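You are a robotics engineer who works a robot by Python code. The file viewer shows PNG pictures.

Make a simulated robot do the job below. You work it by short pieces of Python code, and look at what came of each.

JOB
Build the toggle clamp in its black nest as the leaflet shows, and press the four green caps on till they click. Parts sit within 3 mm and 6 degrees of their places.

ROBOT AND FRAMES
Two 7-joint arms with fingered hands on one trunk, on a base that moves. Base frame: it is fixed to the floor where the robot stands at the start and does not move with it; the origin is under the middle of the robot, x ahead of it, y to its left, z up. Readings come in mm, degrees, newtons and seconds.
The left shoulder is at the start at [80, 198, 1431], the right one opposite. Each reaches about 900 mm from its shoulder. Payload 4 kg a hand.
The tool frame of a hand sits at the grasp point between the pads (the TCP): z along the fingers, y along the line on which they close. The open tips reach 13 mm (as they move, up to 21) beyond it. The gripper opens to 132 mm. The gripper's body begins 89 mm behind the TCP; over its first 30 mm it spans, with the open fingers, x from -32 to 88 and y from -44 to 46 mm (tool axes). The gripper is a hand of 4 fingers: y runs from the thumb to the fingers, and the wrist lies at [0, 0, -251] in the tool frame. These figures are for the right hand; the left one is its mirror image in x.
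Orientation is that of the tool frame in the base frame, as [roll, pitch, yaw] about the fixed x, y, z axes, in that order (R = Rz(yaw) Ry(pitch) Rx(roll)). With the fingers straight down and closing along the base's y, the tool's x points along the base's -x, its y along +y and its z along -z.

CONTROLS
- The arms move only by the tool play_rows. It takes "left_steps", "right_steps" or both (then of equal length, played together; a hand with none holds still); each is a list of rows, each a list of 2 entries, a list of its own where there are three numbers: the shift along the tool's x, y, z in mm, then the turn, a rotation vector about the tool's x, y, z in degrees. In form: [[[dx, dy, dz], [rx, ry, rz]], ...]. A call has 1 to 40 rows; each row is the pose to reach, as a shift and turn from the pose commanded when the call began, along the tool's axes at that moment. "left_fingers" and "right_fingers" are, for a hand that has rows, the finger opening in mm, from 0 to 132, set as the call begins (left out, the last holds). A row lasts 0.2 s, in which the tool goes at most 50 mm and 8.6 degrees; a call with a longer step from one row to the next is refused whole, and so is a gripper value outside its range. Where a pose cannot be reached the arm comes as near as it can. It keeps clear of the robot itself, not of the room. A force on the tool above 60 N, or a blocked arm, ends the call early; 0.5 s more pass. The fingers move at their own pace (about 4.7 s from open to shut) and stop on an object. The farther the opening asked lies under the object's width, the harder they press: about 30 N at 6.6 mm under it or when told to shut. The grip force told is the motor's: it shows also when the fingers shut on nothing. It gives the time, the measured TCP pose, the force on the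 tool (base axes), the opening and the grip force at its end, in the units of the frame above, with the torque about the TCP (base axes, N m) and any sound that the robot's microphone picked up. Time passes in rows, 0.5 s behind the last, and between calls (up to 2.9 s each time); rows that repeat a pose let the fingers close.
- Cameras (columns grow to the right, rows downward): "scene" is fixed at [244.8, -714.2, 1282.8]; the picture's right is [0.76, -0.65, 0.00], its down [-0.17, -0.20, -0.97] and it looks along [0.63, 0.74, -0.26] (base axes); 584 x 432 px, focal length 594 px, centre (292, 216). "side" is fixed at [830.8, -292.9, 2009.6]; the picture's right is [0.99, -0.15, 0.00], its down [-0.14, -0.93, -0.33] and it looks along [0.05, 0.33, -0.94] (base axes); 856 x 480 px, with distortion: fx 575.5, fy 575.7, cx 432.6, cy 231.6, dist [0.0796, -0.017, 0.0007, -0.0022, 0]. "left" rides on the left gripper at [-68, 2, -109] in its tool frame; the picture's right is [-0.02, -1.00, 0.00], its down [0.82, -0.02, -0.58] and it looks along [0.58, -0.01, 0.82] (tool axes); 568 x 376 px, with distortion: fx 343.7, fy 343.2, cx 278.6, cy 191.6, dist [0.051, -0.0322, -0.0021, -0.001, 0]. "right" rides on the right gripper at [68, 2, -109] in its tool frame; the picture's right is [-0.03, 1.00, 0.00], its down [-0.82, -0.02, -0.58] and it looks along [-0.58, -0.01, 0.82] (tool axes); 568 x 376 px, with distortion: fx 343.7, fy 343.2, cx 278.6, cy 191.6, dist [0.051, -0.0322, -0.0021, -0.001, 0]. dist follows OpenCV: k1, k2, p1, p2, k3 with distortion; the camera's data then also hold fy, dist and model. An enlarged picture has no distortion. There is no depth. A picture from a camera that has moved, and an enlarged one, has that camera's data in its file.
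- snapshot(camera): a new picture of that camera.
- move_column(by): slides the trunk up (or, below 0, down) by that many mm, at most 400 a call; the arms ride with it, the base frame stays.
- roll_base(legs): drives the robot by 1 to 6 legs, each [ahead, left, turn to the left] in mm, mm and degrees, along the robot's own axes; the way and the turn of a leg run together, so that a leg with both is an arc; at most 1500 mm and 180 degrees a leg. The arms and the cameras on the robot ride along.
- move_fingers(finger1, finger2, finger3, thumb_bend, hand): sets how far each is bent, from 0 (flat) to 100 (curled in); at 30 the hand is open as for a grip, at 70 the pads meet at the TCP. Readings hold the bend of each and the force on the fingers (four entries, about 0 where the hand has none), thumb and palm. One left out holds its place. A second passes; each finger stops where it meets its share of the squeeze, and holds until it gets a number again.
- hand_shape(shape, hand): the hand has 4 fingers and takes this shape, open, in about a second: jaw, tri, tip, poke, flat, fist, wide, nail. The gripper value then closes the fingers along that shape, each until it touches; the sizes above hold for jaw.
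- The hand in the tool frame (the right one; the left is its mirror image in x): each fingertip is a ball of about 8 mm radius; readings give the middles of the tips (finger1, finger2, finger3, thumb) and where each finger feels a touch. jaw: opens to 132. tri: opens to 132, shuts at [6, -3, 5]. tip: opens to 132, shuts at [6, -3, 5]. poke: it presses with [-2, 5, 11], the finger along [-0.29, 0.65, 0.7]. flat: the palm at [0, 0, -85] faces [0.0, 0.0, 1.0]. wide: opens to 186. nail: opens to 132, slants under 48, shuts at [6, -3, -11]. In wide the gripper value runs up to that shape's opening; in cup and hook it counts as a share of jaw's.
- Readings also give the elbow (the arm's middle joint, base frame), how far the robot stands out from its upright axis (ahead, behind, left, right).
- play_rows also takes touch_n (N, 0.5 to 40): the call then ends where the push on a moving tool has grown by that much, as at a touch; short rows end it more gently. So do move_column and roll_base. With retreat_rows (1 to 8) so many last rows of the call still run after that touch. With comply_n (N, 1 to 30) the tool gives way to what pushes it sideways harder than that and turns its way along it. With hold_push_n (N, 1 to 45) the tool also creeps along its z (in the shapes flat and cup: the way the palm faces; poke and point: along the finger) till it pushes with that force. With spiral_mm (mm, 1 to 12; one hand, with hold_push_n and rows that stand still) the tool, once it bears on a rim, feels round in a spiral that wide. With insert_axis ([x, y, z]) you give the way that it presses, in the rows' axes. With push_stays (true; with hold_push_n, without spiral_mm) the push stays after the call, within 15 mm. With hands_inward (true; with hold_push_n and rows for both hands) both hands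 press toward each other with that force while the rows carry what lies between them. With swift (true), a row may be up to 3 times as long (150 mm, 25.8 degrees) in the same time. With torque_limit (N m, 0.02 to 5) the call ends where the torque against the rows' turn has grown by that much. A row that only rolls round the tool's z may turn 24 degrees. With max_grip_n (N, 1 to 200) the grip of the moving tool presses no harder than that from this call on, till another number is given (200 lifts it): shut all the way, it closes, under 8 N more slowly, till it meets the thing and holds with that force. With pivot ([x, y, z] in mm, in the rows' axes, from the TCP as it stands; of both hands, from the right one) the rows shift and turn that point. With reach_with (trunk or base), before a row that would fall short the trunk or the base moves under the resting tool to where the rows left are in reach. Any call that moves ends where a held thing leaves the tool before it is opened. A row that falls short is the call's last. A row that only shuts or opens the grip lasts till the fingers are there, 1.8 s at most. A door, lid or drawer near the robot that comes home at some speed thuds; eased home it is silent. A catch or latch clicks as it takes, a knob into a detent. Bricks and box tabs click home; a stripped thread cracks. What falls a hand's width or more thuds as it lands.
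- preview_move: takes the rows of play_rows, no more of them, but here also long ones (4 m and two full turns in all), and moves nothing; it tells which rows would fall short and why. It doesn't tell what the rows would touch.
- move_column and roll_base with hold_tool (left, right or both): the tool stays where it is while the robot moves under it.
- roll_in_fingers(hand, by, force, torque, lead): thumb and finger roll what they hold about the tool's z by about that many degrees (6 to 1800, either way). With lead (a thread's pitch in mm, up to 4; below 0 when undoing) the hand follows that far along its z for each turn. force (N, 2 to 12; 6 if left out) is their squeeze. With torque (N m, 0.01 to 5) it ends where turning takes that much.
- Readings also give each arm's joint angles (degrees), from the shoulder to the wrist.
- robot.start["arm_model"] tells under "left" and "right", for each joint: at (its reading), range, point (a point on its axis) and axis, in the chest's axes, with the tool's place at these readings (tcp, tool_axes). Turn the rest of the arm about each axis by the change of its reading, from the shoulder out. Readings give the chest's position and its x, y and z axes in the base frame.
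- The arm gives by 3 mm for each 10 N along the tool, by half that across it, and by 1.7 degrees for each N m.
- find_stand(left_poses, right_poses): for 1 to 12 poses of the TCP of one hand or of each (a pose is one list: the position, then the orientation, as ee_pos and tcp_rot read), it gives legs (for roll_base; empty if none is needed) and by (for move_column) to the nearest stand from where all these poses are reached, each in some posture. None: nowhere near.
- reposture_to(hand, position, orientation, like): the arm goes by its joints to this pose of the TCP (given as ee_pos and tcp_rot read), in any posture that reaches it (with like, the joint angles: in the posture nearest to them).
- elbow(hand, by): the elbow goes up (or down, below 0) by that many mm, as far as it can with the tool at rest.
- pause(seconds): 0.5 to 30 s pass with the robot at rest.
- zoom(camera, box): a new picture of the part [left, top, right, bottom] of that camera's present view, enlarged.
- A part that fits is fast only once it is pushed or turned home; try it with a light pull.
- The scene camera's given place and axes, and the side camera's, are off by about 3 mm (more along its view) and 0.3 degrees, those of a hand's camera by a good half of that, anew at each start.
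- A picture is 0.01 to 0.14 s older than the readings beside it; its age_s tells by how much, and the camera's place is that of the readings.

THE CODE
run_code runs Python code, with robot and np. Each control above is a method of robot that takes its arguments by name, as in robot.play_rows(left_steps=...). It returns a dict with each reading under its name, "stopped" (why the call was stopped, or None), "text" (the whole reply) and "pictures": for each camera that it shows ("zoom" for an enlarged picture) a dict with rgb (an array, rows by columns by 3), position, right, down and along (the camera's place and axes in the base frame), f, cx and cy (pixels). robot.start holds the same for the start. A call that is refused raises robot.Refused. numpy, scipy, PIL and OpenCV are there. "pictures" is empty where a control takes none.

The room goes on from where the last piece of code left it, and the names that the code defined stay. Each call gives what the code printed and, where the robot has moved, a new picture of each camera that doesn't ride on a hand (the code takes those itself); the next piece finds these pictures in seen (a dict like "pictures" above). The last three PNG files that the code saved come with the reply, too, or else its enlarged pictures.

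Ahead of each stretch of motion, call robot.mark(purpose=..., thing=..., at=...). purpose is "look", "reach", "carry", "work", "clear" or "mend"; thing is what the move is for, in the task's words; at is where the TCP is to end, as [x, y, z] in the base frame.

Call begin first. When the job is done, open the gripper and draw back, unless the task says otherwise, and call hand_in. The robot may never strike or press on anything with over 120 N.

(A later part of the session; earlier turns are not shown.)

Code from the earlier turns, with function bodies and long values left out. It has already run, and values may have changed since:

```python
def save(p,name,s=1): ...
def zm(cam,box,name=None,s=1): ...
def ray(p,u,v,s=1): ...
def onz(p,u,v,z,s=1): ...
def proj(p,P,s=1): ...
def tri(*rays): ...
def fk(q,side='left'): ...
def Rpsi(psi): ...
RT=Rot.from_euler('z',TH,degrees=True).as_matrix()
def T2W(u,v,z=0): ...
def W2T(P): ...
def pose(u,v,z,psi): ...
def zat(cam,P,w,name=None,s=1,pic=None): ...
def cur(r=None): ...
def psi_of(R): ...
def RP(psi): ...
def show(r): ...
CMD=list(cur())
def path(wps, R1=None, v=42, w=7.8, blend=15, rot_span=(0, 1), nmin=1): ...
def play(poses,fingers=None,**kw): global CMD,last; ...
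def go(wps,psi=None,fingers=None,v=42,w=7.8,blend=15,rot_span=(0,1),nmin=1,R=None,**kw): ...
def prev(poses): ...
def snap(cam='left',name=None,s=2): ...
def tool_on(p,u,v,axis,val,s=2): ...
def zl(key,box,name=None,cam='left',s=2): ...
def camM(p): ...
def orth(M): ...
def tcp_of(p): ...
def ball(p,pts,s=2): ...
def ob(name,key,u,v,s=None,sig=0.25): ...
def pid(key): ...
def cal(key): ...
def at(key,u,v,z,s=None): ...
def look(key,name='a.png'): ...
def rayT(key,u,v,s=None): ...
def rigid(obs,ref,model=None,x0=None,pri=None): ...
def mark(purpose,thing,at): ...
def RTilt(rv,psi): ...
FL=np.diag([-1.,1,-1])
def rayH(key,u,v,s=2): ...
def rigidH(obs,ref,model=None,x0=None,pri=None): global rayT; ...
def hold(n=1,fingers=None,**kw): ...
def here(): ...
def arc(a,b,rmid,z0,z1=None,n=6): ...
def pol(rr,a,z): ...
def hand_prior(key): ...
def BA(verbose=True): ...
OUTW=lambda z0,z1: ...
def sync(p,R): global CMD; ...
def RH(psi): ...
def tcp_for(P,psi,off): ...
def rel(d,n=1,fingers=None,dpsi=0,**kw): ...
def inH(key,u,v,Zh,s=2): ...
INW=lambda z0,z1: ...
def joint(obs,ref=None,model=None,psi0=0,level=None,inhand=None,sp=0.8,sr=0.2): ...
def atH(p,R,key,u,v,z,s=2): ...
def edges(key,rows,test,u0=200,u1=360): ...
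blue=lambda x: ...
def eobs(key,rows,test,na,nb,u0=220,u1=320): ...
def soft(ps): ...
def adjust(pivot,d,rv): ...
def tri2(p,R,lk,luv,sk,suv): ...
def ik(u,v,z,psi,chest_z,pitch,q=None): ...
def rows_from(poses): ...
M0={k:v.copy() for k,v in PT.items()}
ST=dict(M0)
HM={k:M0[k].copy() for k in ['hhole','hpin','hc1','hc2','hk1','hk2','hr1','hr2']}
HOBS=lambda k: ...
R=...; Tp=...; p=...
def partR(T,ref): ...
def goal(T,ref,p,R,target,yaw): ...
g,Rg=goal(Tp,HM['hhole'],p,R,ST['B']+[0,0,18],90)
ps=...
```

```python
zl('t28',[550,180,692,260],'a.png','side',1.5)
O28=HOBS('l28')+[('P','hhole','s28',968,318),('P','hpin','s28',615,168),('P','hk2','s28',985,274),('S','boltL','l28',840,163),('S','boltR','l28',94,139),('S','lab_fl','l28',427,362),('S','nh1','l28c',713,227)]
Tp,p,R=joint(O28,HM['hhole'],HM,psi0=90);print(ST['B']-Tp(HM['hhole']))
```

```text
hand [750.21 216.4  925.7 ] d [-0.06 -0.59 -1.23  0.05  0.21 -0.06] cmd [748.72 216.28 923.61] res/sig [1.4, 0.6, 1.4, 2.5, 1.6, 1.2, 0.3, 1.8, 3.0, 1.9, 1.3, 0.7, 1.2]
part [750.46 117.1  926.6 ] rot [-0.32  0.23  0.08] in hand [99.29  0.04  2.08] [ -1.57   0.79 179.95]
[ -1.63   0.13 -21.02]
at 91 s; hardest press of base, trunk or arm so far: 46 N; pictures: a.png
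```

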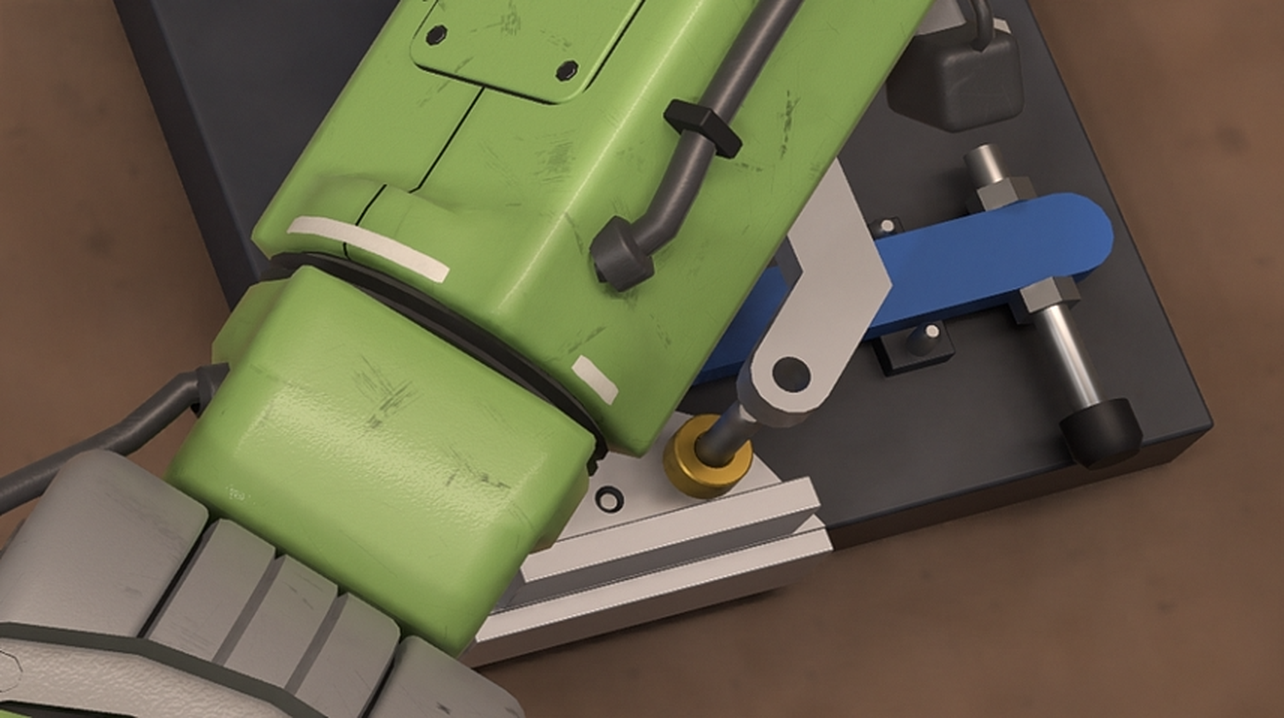

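```python
Tp,p,R=joint(O28+[('P','hhole','t28',791.5,374.5),('P','hk2','t28',893,286)],HM['hhole'],HM,psi0=90);print(ST['B']-Tp(HM['hhole']))
print(tri(rayT('t28',791.5,374.5),rayT('s28',968,318)),tri(rayT('t25',751,411),rayT('s28',956,430)))
g,Rg=goal(Tp,HM['hhole'],p,R,ST['B']+[0,0,12.3],90.05)
sync(p,R)
r=play(soft(path([g],Rg,v=6)))
look('l29',None);zl('s29',[350,195,447,267],'b.png','scene');zl('t29',[550,180,692,260],'a.png','side',1.5);
```

```text
hand [750.56 216.5  925.73] d [ 0.29 -0.49 -1.19 -0.02  0.4   0.06] cmd [748.72 216.28 923.61] res/sig [1.4, 0.7, 1.4, 2.3, 1.9, 1.1, 1.2, 2.1, 2.8, 2.2, 0.7, 0.7, 1.1, 1.7, 2.3]
part [751.08 117.29 926.53] rot [-0.35  0.38  0.22] in hand [99.19  0.11  1.84] [ -1.5    0.73 179.98]
[ -2.25  -0.06 -20.95]
(array([751.42, 117.69, 926.24]), 0.0020277936800495427) (array([748.84, 117.26, 905.54]), 0.03464887191556661)
t 91.8 T [747.32 216.34 919.3 ] psi -89.90 tilt [0.6 0.7] F [-0.76 -0.52 -3.  ] M [-0.06  0.04  0.04] gap 14.7 grip 29.7 stop None
  tips [[-18.3, 14.2, 3.7], [18.5, 13.2, 3.3], [18.3, -14.2, 3.9], [-17.7, -12.6, 3.5]] ff [28.1, 26.8, 26.2, 0.0, 28.7, 0.1] q [-5.7, -7.6, 77.5, 32.8, 45.0, -127.1, 4.4]
   ['left_touch: [[-19.2, 8.7, 3.4], [19.2, 9.2, 4.7], [19.2, -9.2, 4.2], [-18.2, -8.1, 3.4]]', "left joints allow a turn about the tool's z of: [200.0, -170.0]", 'hardest press of base, trunk or arm so far: 46 N', 'stops so far: 1']
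  cmd [748.62 216.44 917.68] -89.93
tcp [747.05 216.16 918.49] psi -89.72 tilt [0.65 0.75] cmd [748.62 216.44 917.68]
at 92 s; hardest press of base, trunk or arm so far: 46 N; pictures: scene, side, b.png, a.png
```

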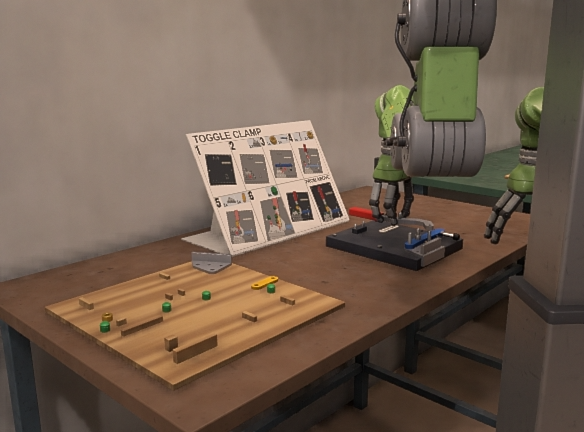

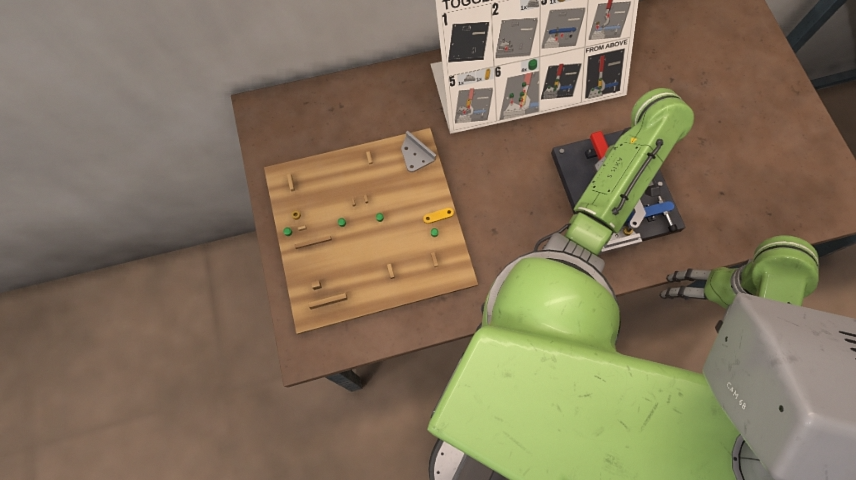

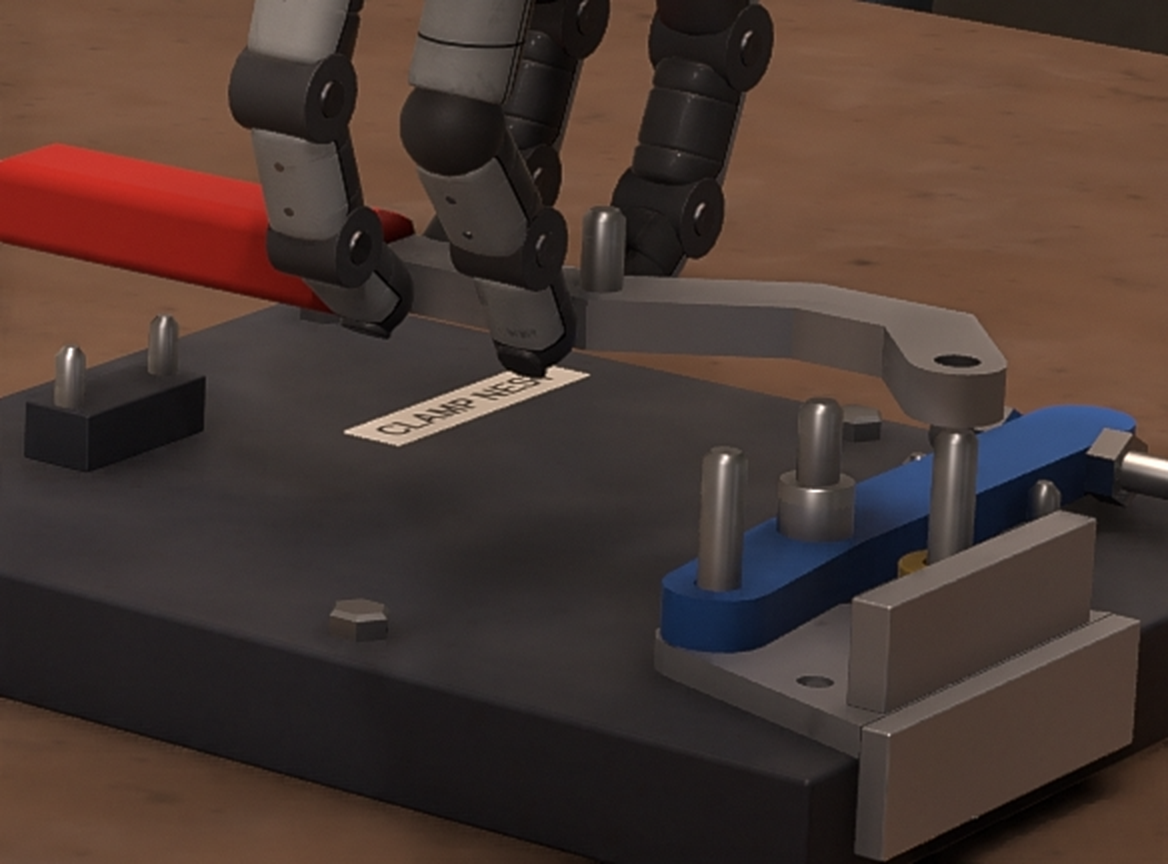

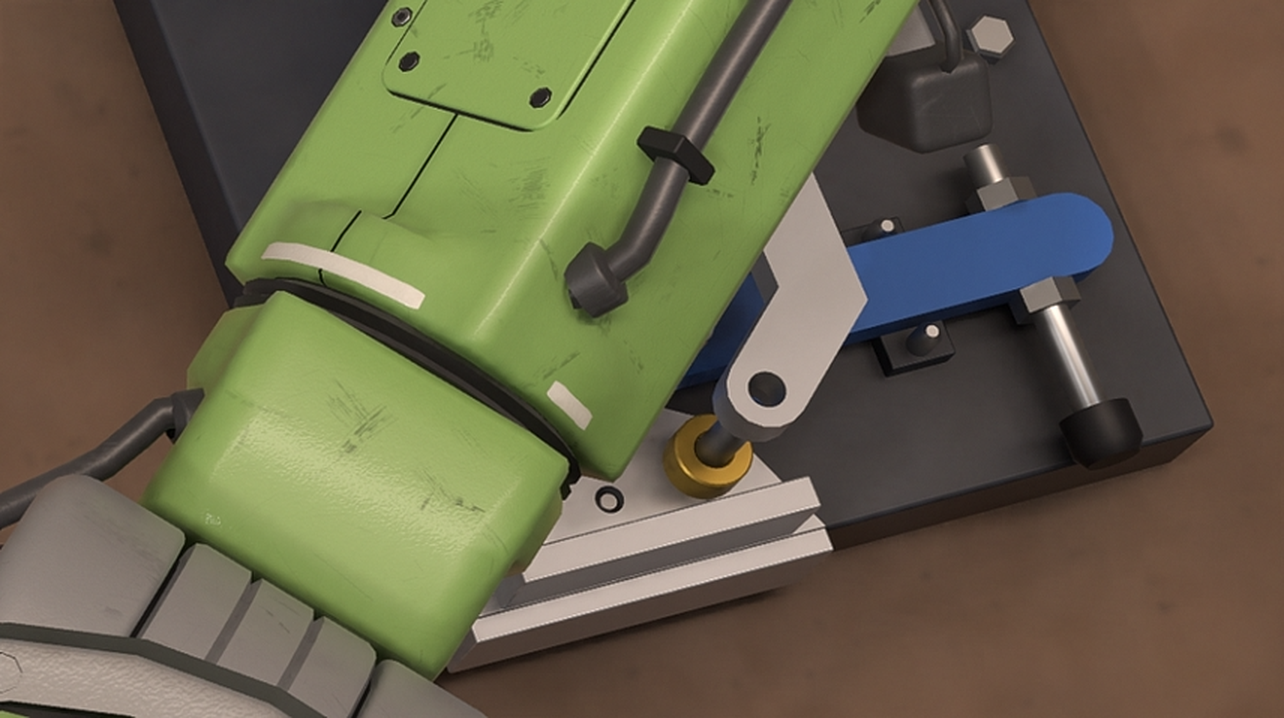

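```python
h,e=tri(rayT('t29',767,389),rayT('s29',957.5,360));d=ST['B']-h;print(h,e,d);dz=h[2]-889.7
assert np.abs(d[:2]).max()<1.5
p0,R0=CMD;p1=p0+RT@[d[0],d[1],0]
r=play([(p1+[0,0,-z*dz],R0) for z in [.03,.09,.16,.26,.4,.55,.68,.8,.9,.97,1.02]],touch_n=5)
look('l30');zl('s30',[345,195,447,270],'b.png','scene');
```

```text
[748.28 117.68 918.93] -0.2500455999882026 [  0.55  -0.45 -13.35]
t 94.8 T [749.32 216.21 890.2 ] psi -90.20 tilt [0.8 0.8] F [ 1.54  0.22 -2.3 ] M [-0.02  0.04 -0.02] gap 15.2 grip 30.2 stop stopped in row 11 (left hand): the force on the tool changed by as much as was asked; the commanded pose now lies on the row's line, as far along as the tool got
  tips [[-18.4, 13.3, 3.6], [18.5, 13.2, 3.3], [18.3, -14.2, 3.9], [-17.7, -12.6, 3.5]] ff [28.8, 27.5, 25.8, 0.0, 29.2, 0.0] q [-5.8, -7.5, 73.3, 34.0, 41.9, -122.0, 1.2]
   ['left_touch: [[-18.9, 8.9, 3.8], [18.6, 9.7, 4.3], [19.1, -9.2, 4.6], [-18.0, -9.5, 4.1]]', "left joints allow a turn about the tool's z of: [190.0, -180.0]", 'hardest press of base, trunk or arm so far: 46 N', 'stops so far: 1', "stopped in row 11 (left hand): the force on the tool changed by as much as was asked; the commanded pose now lies on the row's line, as far along as the tool got"]
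  cmd [749.32 216.21 890.2 ] -90.20
tcp [749.4  215.53 890.38] psi -90.02 tilt [0.73 0.74] cmd [749.32 216.21 890.2 ]
at 95 s; hardest press of base, trunk or arm so far: 46 N; pictures: scene, side, a.png, b.png
```

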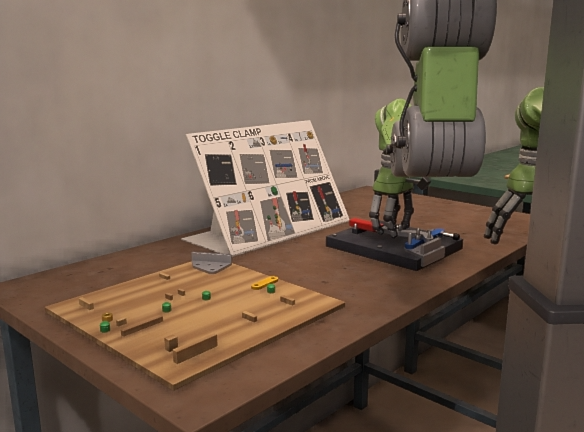

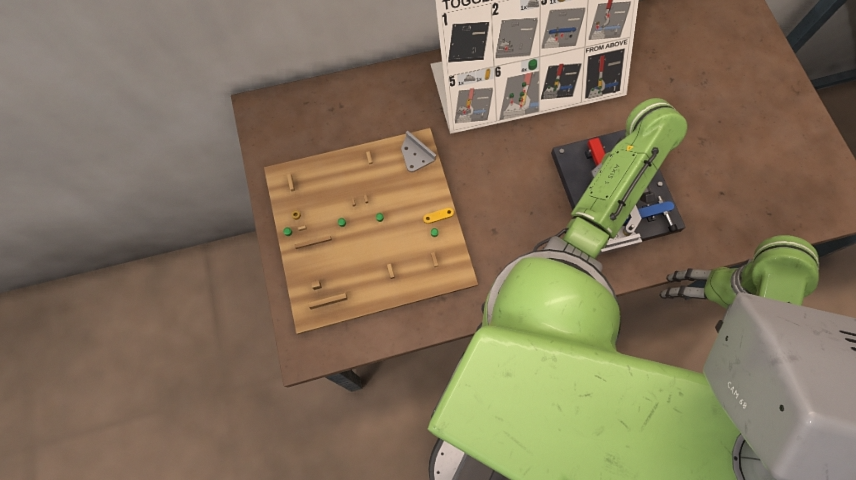

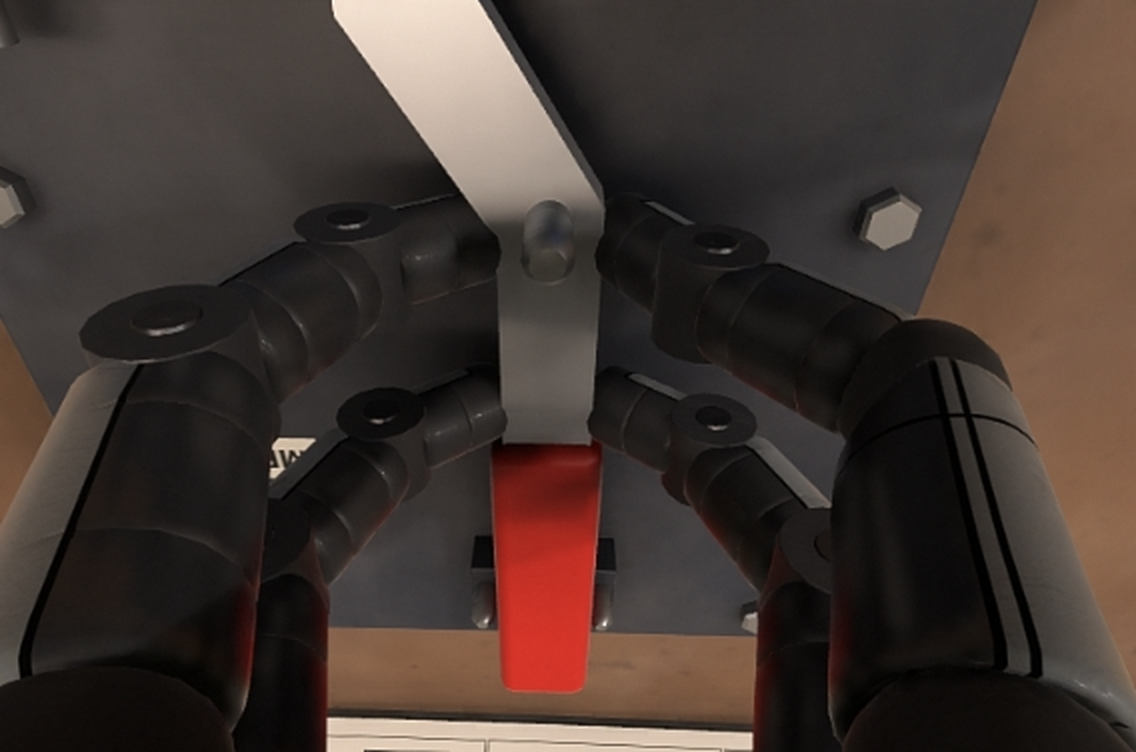

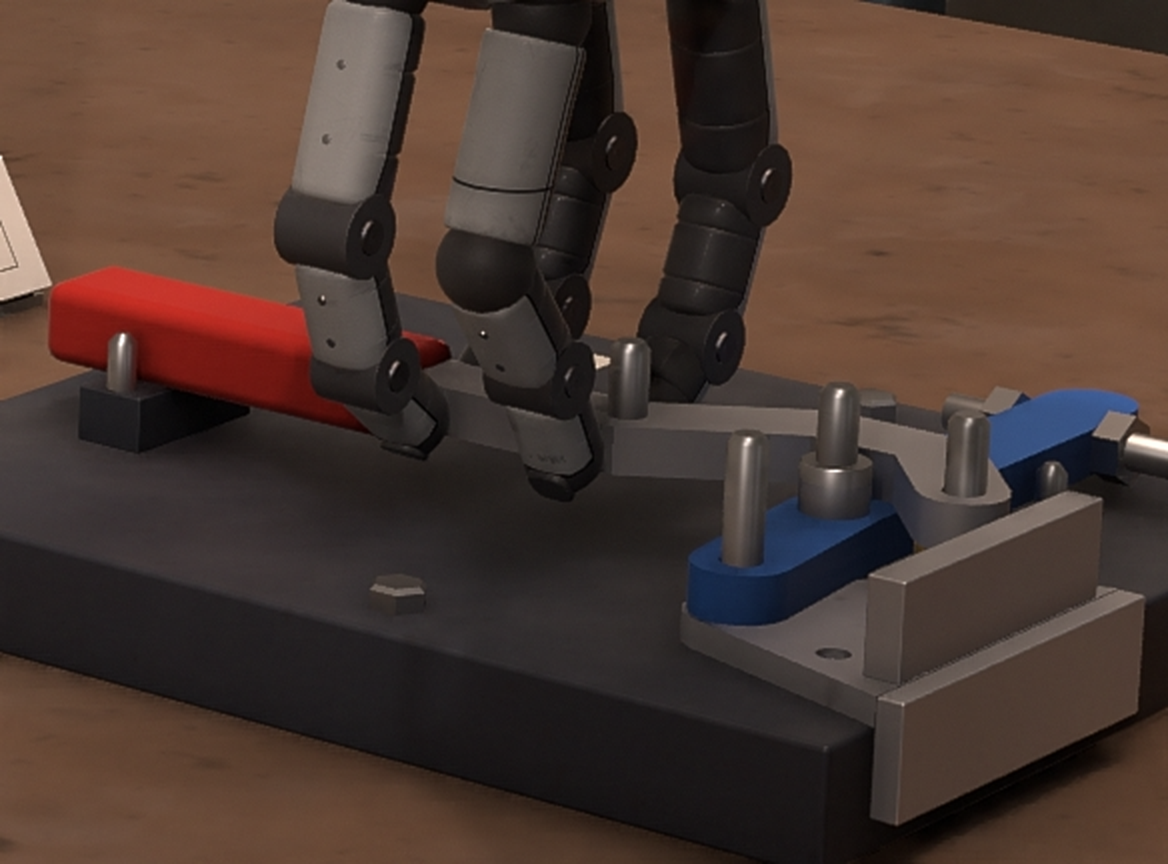

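```python
print(at('t27',451,444,860.7),at('t27',484,436,860.7),M0['sp1'])
sync(*hand_prior('l30'))
mark('clear','handle with the red grip',(745,222,930))
r=rel([0,0,0.5],2,30)
mark('reach','second brass spacer',(88.5,358.5,865))
h=here();g=tcp_for([*M0['sp1'][:2],0],-90,[18,0.2,0])
ps=soft(path([h+[0,0,42],pol(440,56,934),pol(440,80,928),g+[25,0,910],g+[0,0,900],g+[0,0,880]],RP(-90),blend=10,rot_span=(0.1,0.5)));print(len(ps))
r=play(ps,28);look('l31');zl('t31',[520,120,720,260],'b.png','side',1.5);zl('s31',[345,195,447,270],'c.png','scene');
```

```text
[ 88.49 399.38 860.7 ] [ 96.53 399.37 860.7 ] [ 88.67 340.8  858.71]
t 96.1 T [747.31 215.43 891.7 ] psi -90.10 tilt [0.7 0.9] F [-0.08 -0.7   0.3 ] M [ 0.02 -0.01  0.02] gap 32.0 grip 0.0 stop None
  tips [[-17.9, 23.0, 5.2], [18.5, 23.0, 4.6], [18.2, -22.6, 5.3], [-18.3, -22.2, 5.1]] ff [0.0, 0.1, 0.0, 0.0, 0.1, 0.0] q [-5.8, -7.8, 73.4, 34.2, 41.9, -122.0, 1.2]
   ["left joints allow a turn about the tool's z of: [190.0, -180.0]", 'hardest press of base, trunk or arm so far: 46 N', 'stops so far: 1']
  cmd [749.36 215.87 890.79] -90.11
22
t 101.7 T [ 88.87 357.45 879.9 ] psi -90.00 tilt [-0.1  0.2] F [-0.4   0.05  0.6 ] M [ 0.01  0.04 -0.02] gap 26.9 grip 0.1 stop None
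  tips [[-18.1, 21.9, 4.8], [17.6, 21.7, 5.4], [18.3, -21.8, 5.3], [-18.0, -22.6, 5.5]] ff [0.1, 0.1, 0.1, 0.1, 0.1, 0.1] q [78.7, 22.9, 41.6, 31.9, 40.1, -118.3, -85.4]
   ["left joints allow a turn about the tool's z of: [90.0, -260.0]", 'hardest press of base, trunk or arm so far: 46 N', 'stops so far: 1']
  cmd [ 88.47 358.8  880.  ] -90.00
tcp [ 88.35 358.68 879.74] psi -90.03 tilt [-0.03  0.2 ] cmd [ 88.47 358.8  880.  ]
at 102 s; hardest press of base, trunk or arm so far: 46 N; pictures: scene, side, a.png, b.png, c.png
```

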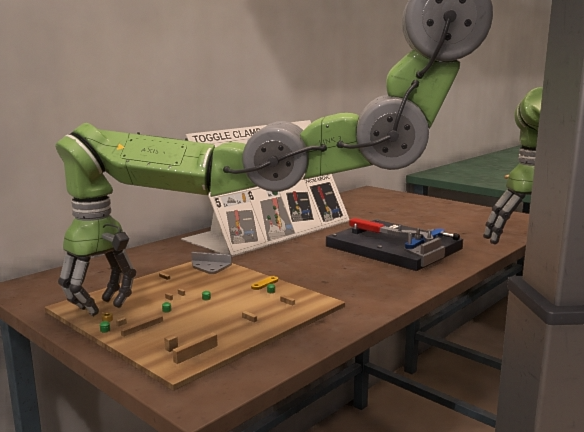

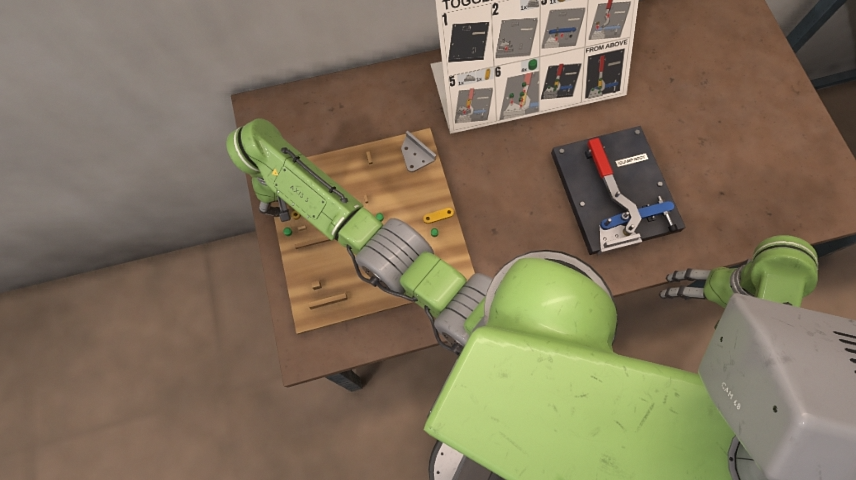

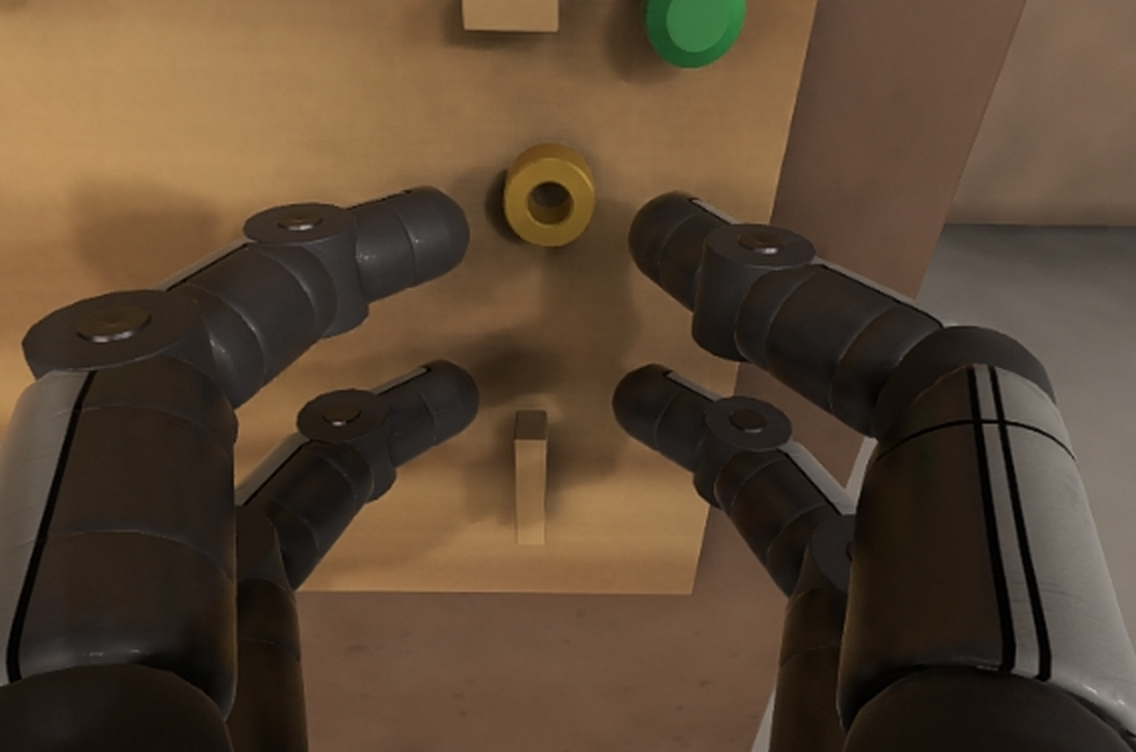

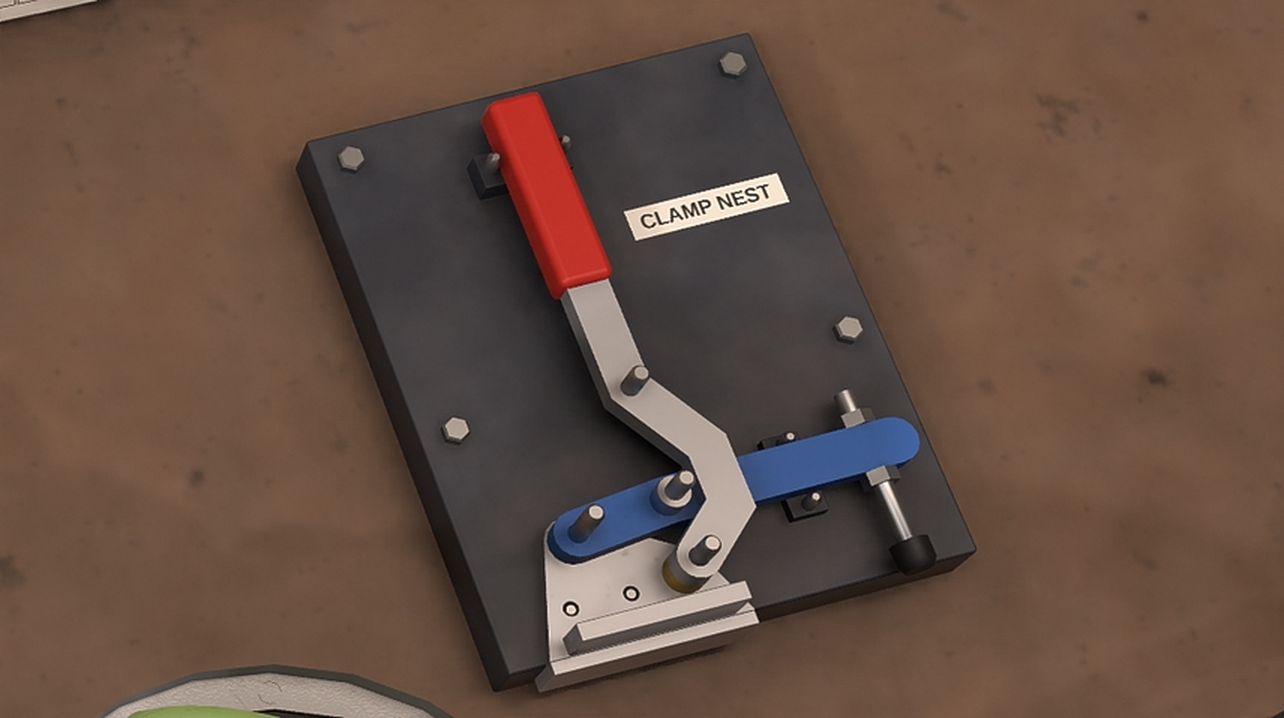

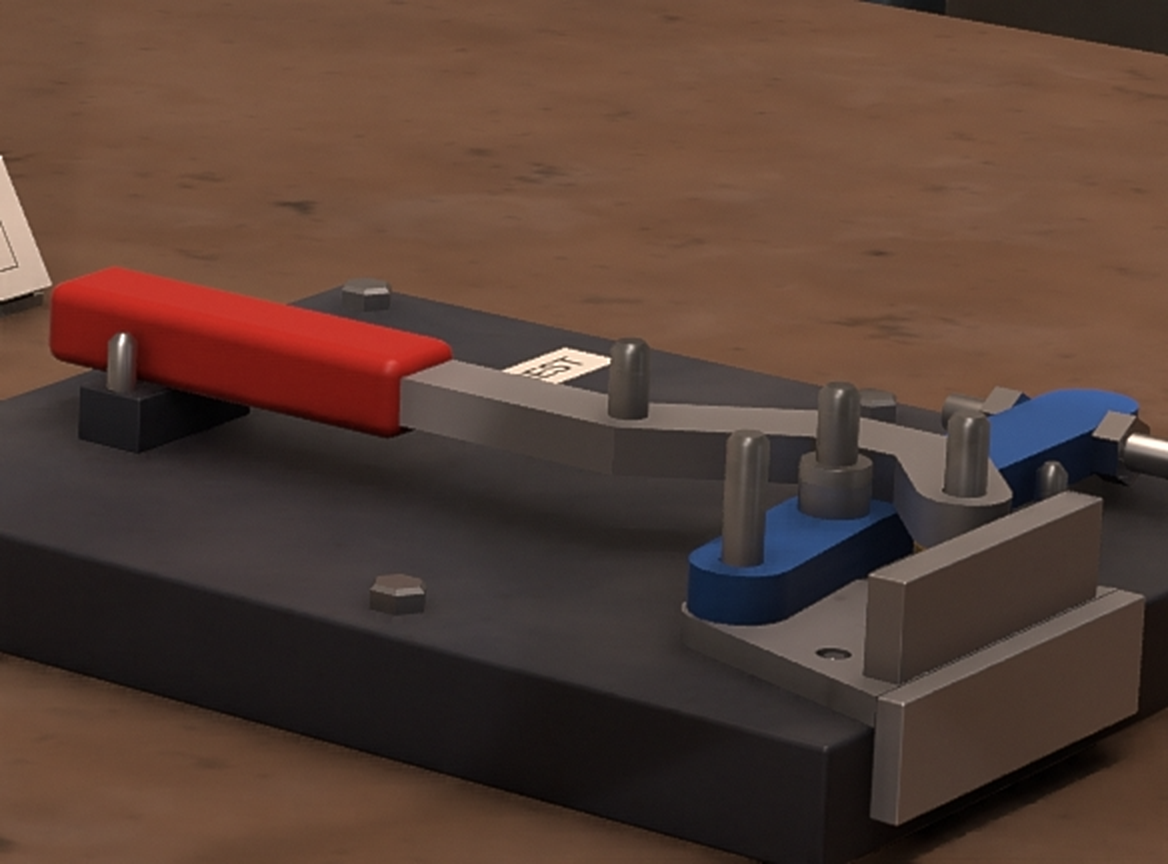

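```python
TB=[550,165,692,245]
zl('t31',TB,'b.png','side',1.5)
p,R=joint([('S','sp1','l31',550,203),('S','cap1','l31',694.5,22)])
sync(p,R);g=tcp_for([*M0['sp1'][:2],0],-90,[18,0.0,0])
r=play([(T2W(*(g+[0,0,z])),RP(-90)) for z in [877.5,873,869,866.5,865,863.8,863]],touch_n=2)
look('l32');
```

```text
hand [ 88.47 358.45 880.7 ] d [-0.15  0.39  0.88  0.01 -0.01  0.04] cmd [ 88.47 358.8  880.  ] res/sig [1.2, 1.0]
t 103.4 T [ 87.21 358.75 864.1 ] psi -90.00 tilt [0.  0.1] F [0.37 0.56 0.1 ] M [ 0.03 -0.03  0.  ] gap 27.3 grip 0.1 stop stopped in row 6 (left hand): the force on the tool changed by as much as was asked; the commanded pose now lies on the row's line, as far along as the tool got
  tips [[-18.1, 21.9, 4.8], [17.6, 21.7, 5.4], [18.3, -21.8, 5.3], [-18.0, -22.6, 5.5]] ff [0.1, 0.6, 0.0, 0.1, 0.0, 0.1] q [78.8, 23.8, 38.9, 31.5, 38.5, -115.4, -87.1]
   ['left_touch: [-, [18.3, 20.5, 15.2], -, -]', "left joints allow a turn about the tool's z of: [90.0, -260.0]", 'hardest press of base, trunk or arm so far: 46 N', 'stops so far: 1', "stopped in row 6 (left hand): the force on the tool changed by as much as was asked; the commanded pose now lies on the row's line, as far along as the tool got"]
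  cmd [ 87.21 358.75 864.1 ] -90.00
tcp [ 88.71 358.56 865.8 ] psi -90.00 tilt [-0.04  0.16] cmd [ 87.21 358.75 864.1 ]
at 103 s; hardest press of base, trunk or arm so far: 46 N; pictures: scene, side, b.png, a.png
```

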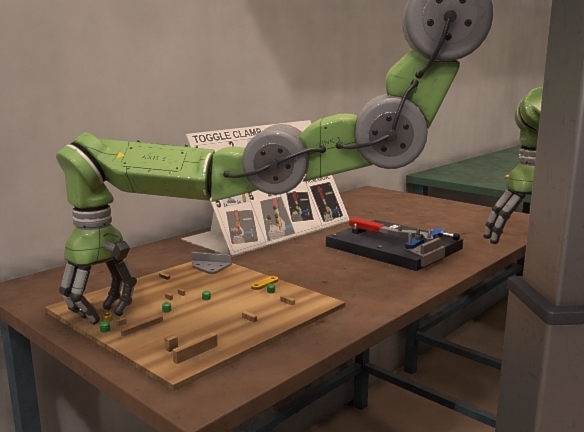

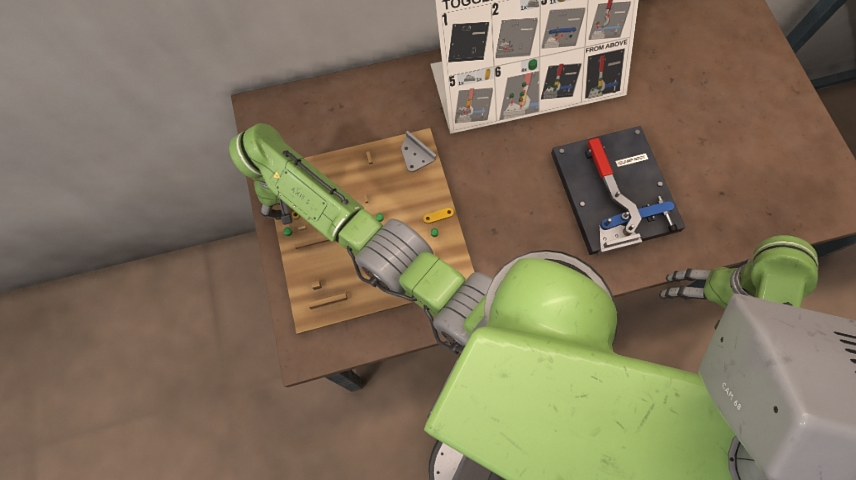

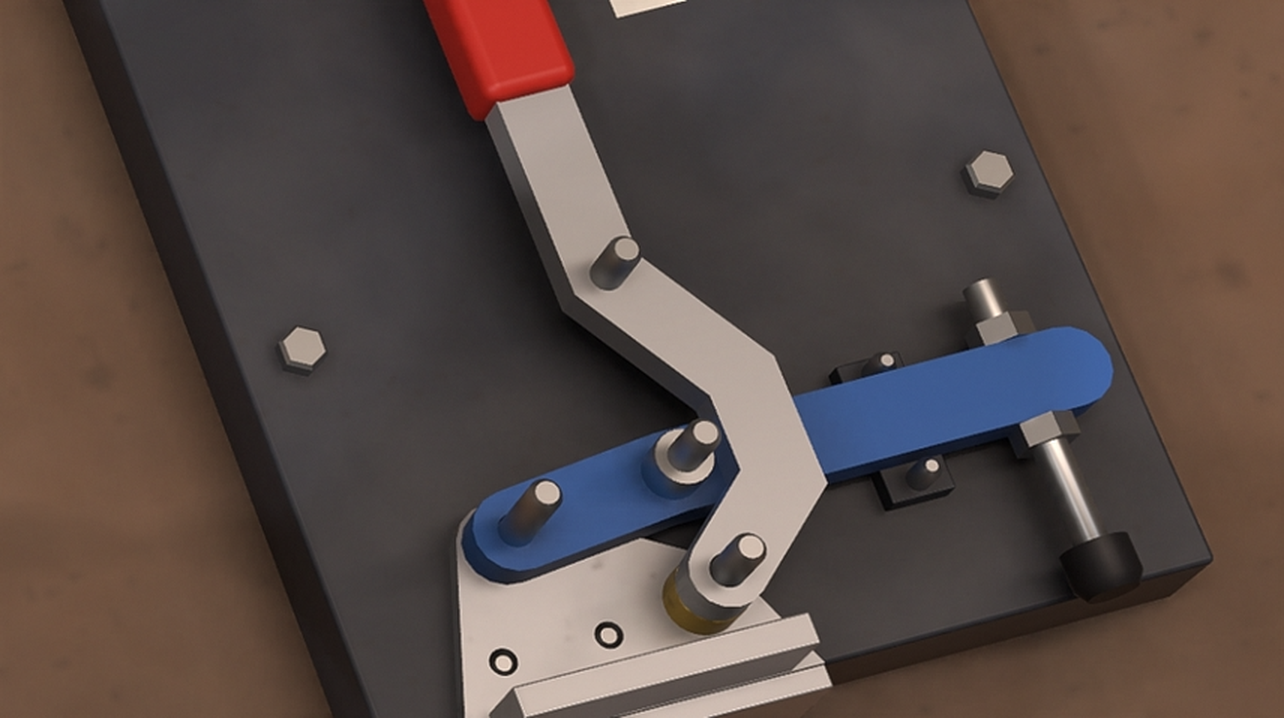

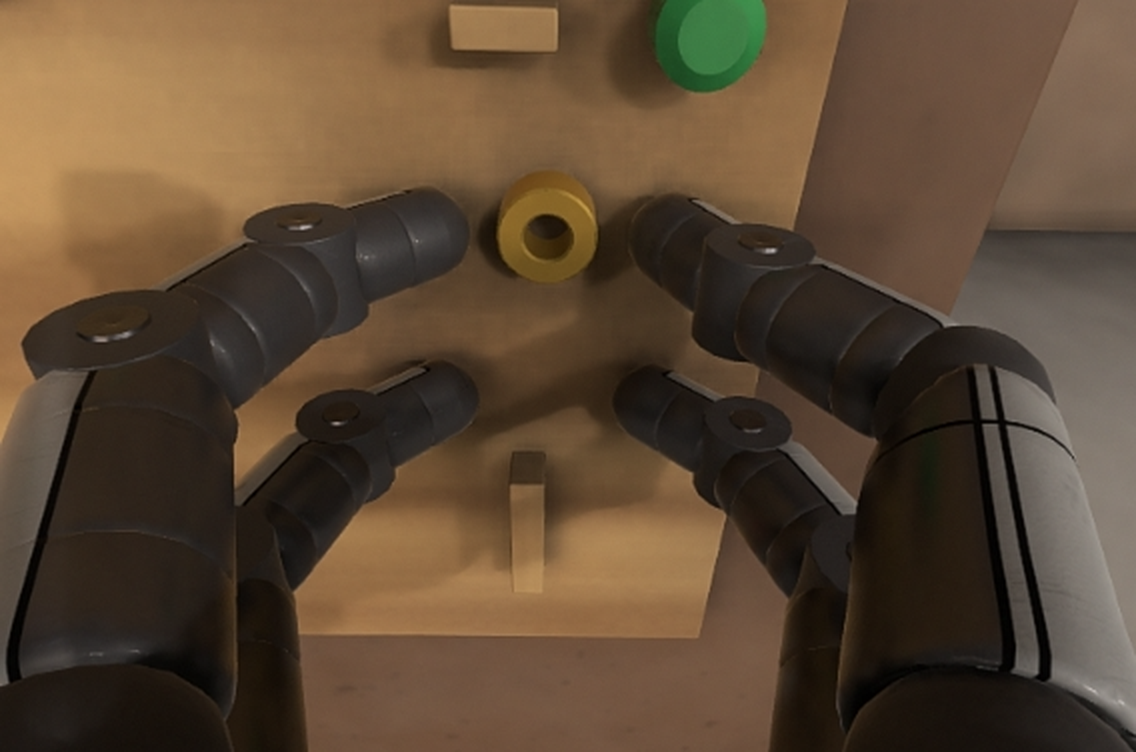

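```python
for n,a,b in [('A',(546,491.5),(747,434)),('B',(751,546),(969,414)),('C',(705,433),(839,385)),('D',(625.5,249),(631,341))]:
    ST[n],e=tri(rayT('t31',*a),rayT('s31',*b));print(n,ST[n],e)
print(inH('l32',547.5,235,-6.3))
sync(*hand_prior('l32'))
q=(CMD[0]+[0,0,-0.6],CMD[1])
r=play([q]*4,0,max_grip_n=7)
mark('carry','second brass spacer',(695,153,896))
p0,R0=CMD
r=play([(p0+[0,0,z],R0) for z in [0,2,6,13,22,30]],0,max_grip_n=9)
look('l33');zl('s33',[60,255,157,327],'b.png','scene');zl('l33a',[185,55,365,175],'c.png');
```

```text
A [709.08 141.58 905.19] -0.2434654758186581
B [748.97 117.12 905.32] -0.18137096288541982
C [748.91 145.53 905.47] 0.10316326349889594
D [748.13 192.74 905.38] -0.2514008540671898
[18.13  0.46 -6.3 ]
t 105.5 T [ 88.83 359.67 865.5 ] psi -90.00 tilt [-0.1  0.1] F [ 0.15 -0.42 -0.1 ] M [0.02 0.03 0.02] gap 9.2 grip 7.1 stop None
  tips [[-18.1, 15.4, 4.4], [17.4, 6.2, 4.4], [18.3, -6.0, 3.8], [-17.9, -13.1, 5.2]] ff [5.9, 0.0, 0.0, 0.0, 5.7, 0.0] q [78.7, 23.8, 38.9, 31.5, 38.4, -115.3, -87.0]
   ['left_mean force: [0.01, -0.23, -0.05]', 'left_touch: [[-18.4, 9.4, 5.2], -, -, [-19.0, -7.9, 4.4]]', 'right_mean force: [0.06, 0.22, 0.21]', "left joints allow a turn about the tool's z of: [90.0, -260.0]", 'hardest press of base, trunk or arm so far: 46 N', 'stops so far: 1']
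  cmd [ 87.96 358.66 864.35] -90.00
t 107.0 T [ 88.54 358.9  894.1 ] psi -90.00 tilt [-0.1  0.1] F [-0.19  0.12 -0.8 ] M [ 0.01 -0.01  0.03] gap 8.4 grip 8.8 stop None
  tips [[-17.8, 15.0, 5.0], [17.6, 5.3, 4.2], [18.3, -6.0, 3.8], [-17.9, -13.1, 5.2]] ff [7.6, 0.0, 0.0, 0.1, 7.6, 0.0] q [78.7, 22.5, 44.0, 31.4, 41.4, -120.8, -83.9]
   ['left_touch: [[-17.3, 9.9, 5.2], -, -, [-18.6, -6.4, 5.3]]', "left joints allow a turn about the tool's z of: [90.0, -260.0]", 'hardest press of base, trunk or arm so far: 46 N', 'stops so far: 1']
  cmd [ 87.96 358.66 894.35] -90.00
tcp [ 88.22 358.98 893.69] psi -89.94 tilt [-0.07  0.15] cmd [ 87.96 358.66 894.35]
at 107 s; hardest press of base, trunk or arm so far: 46 N; pictures: scene, side, a.png, b.png, c.png
```

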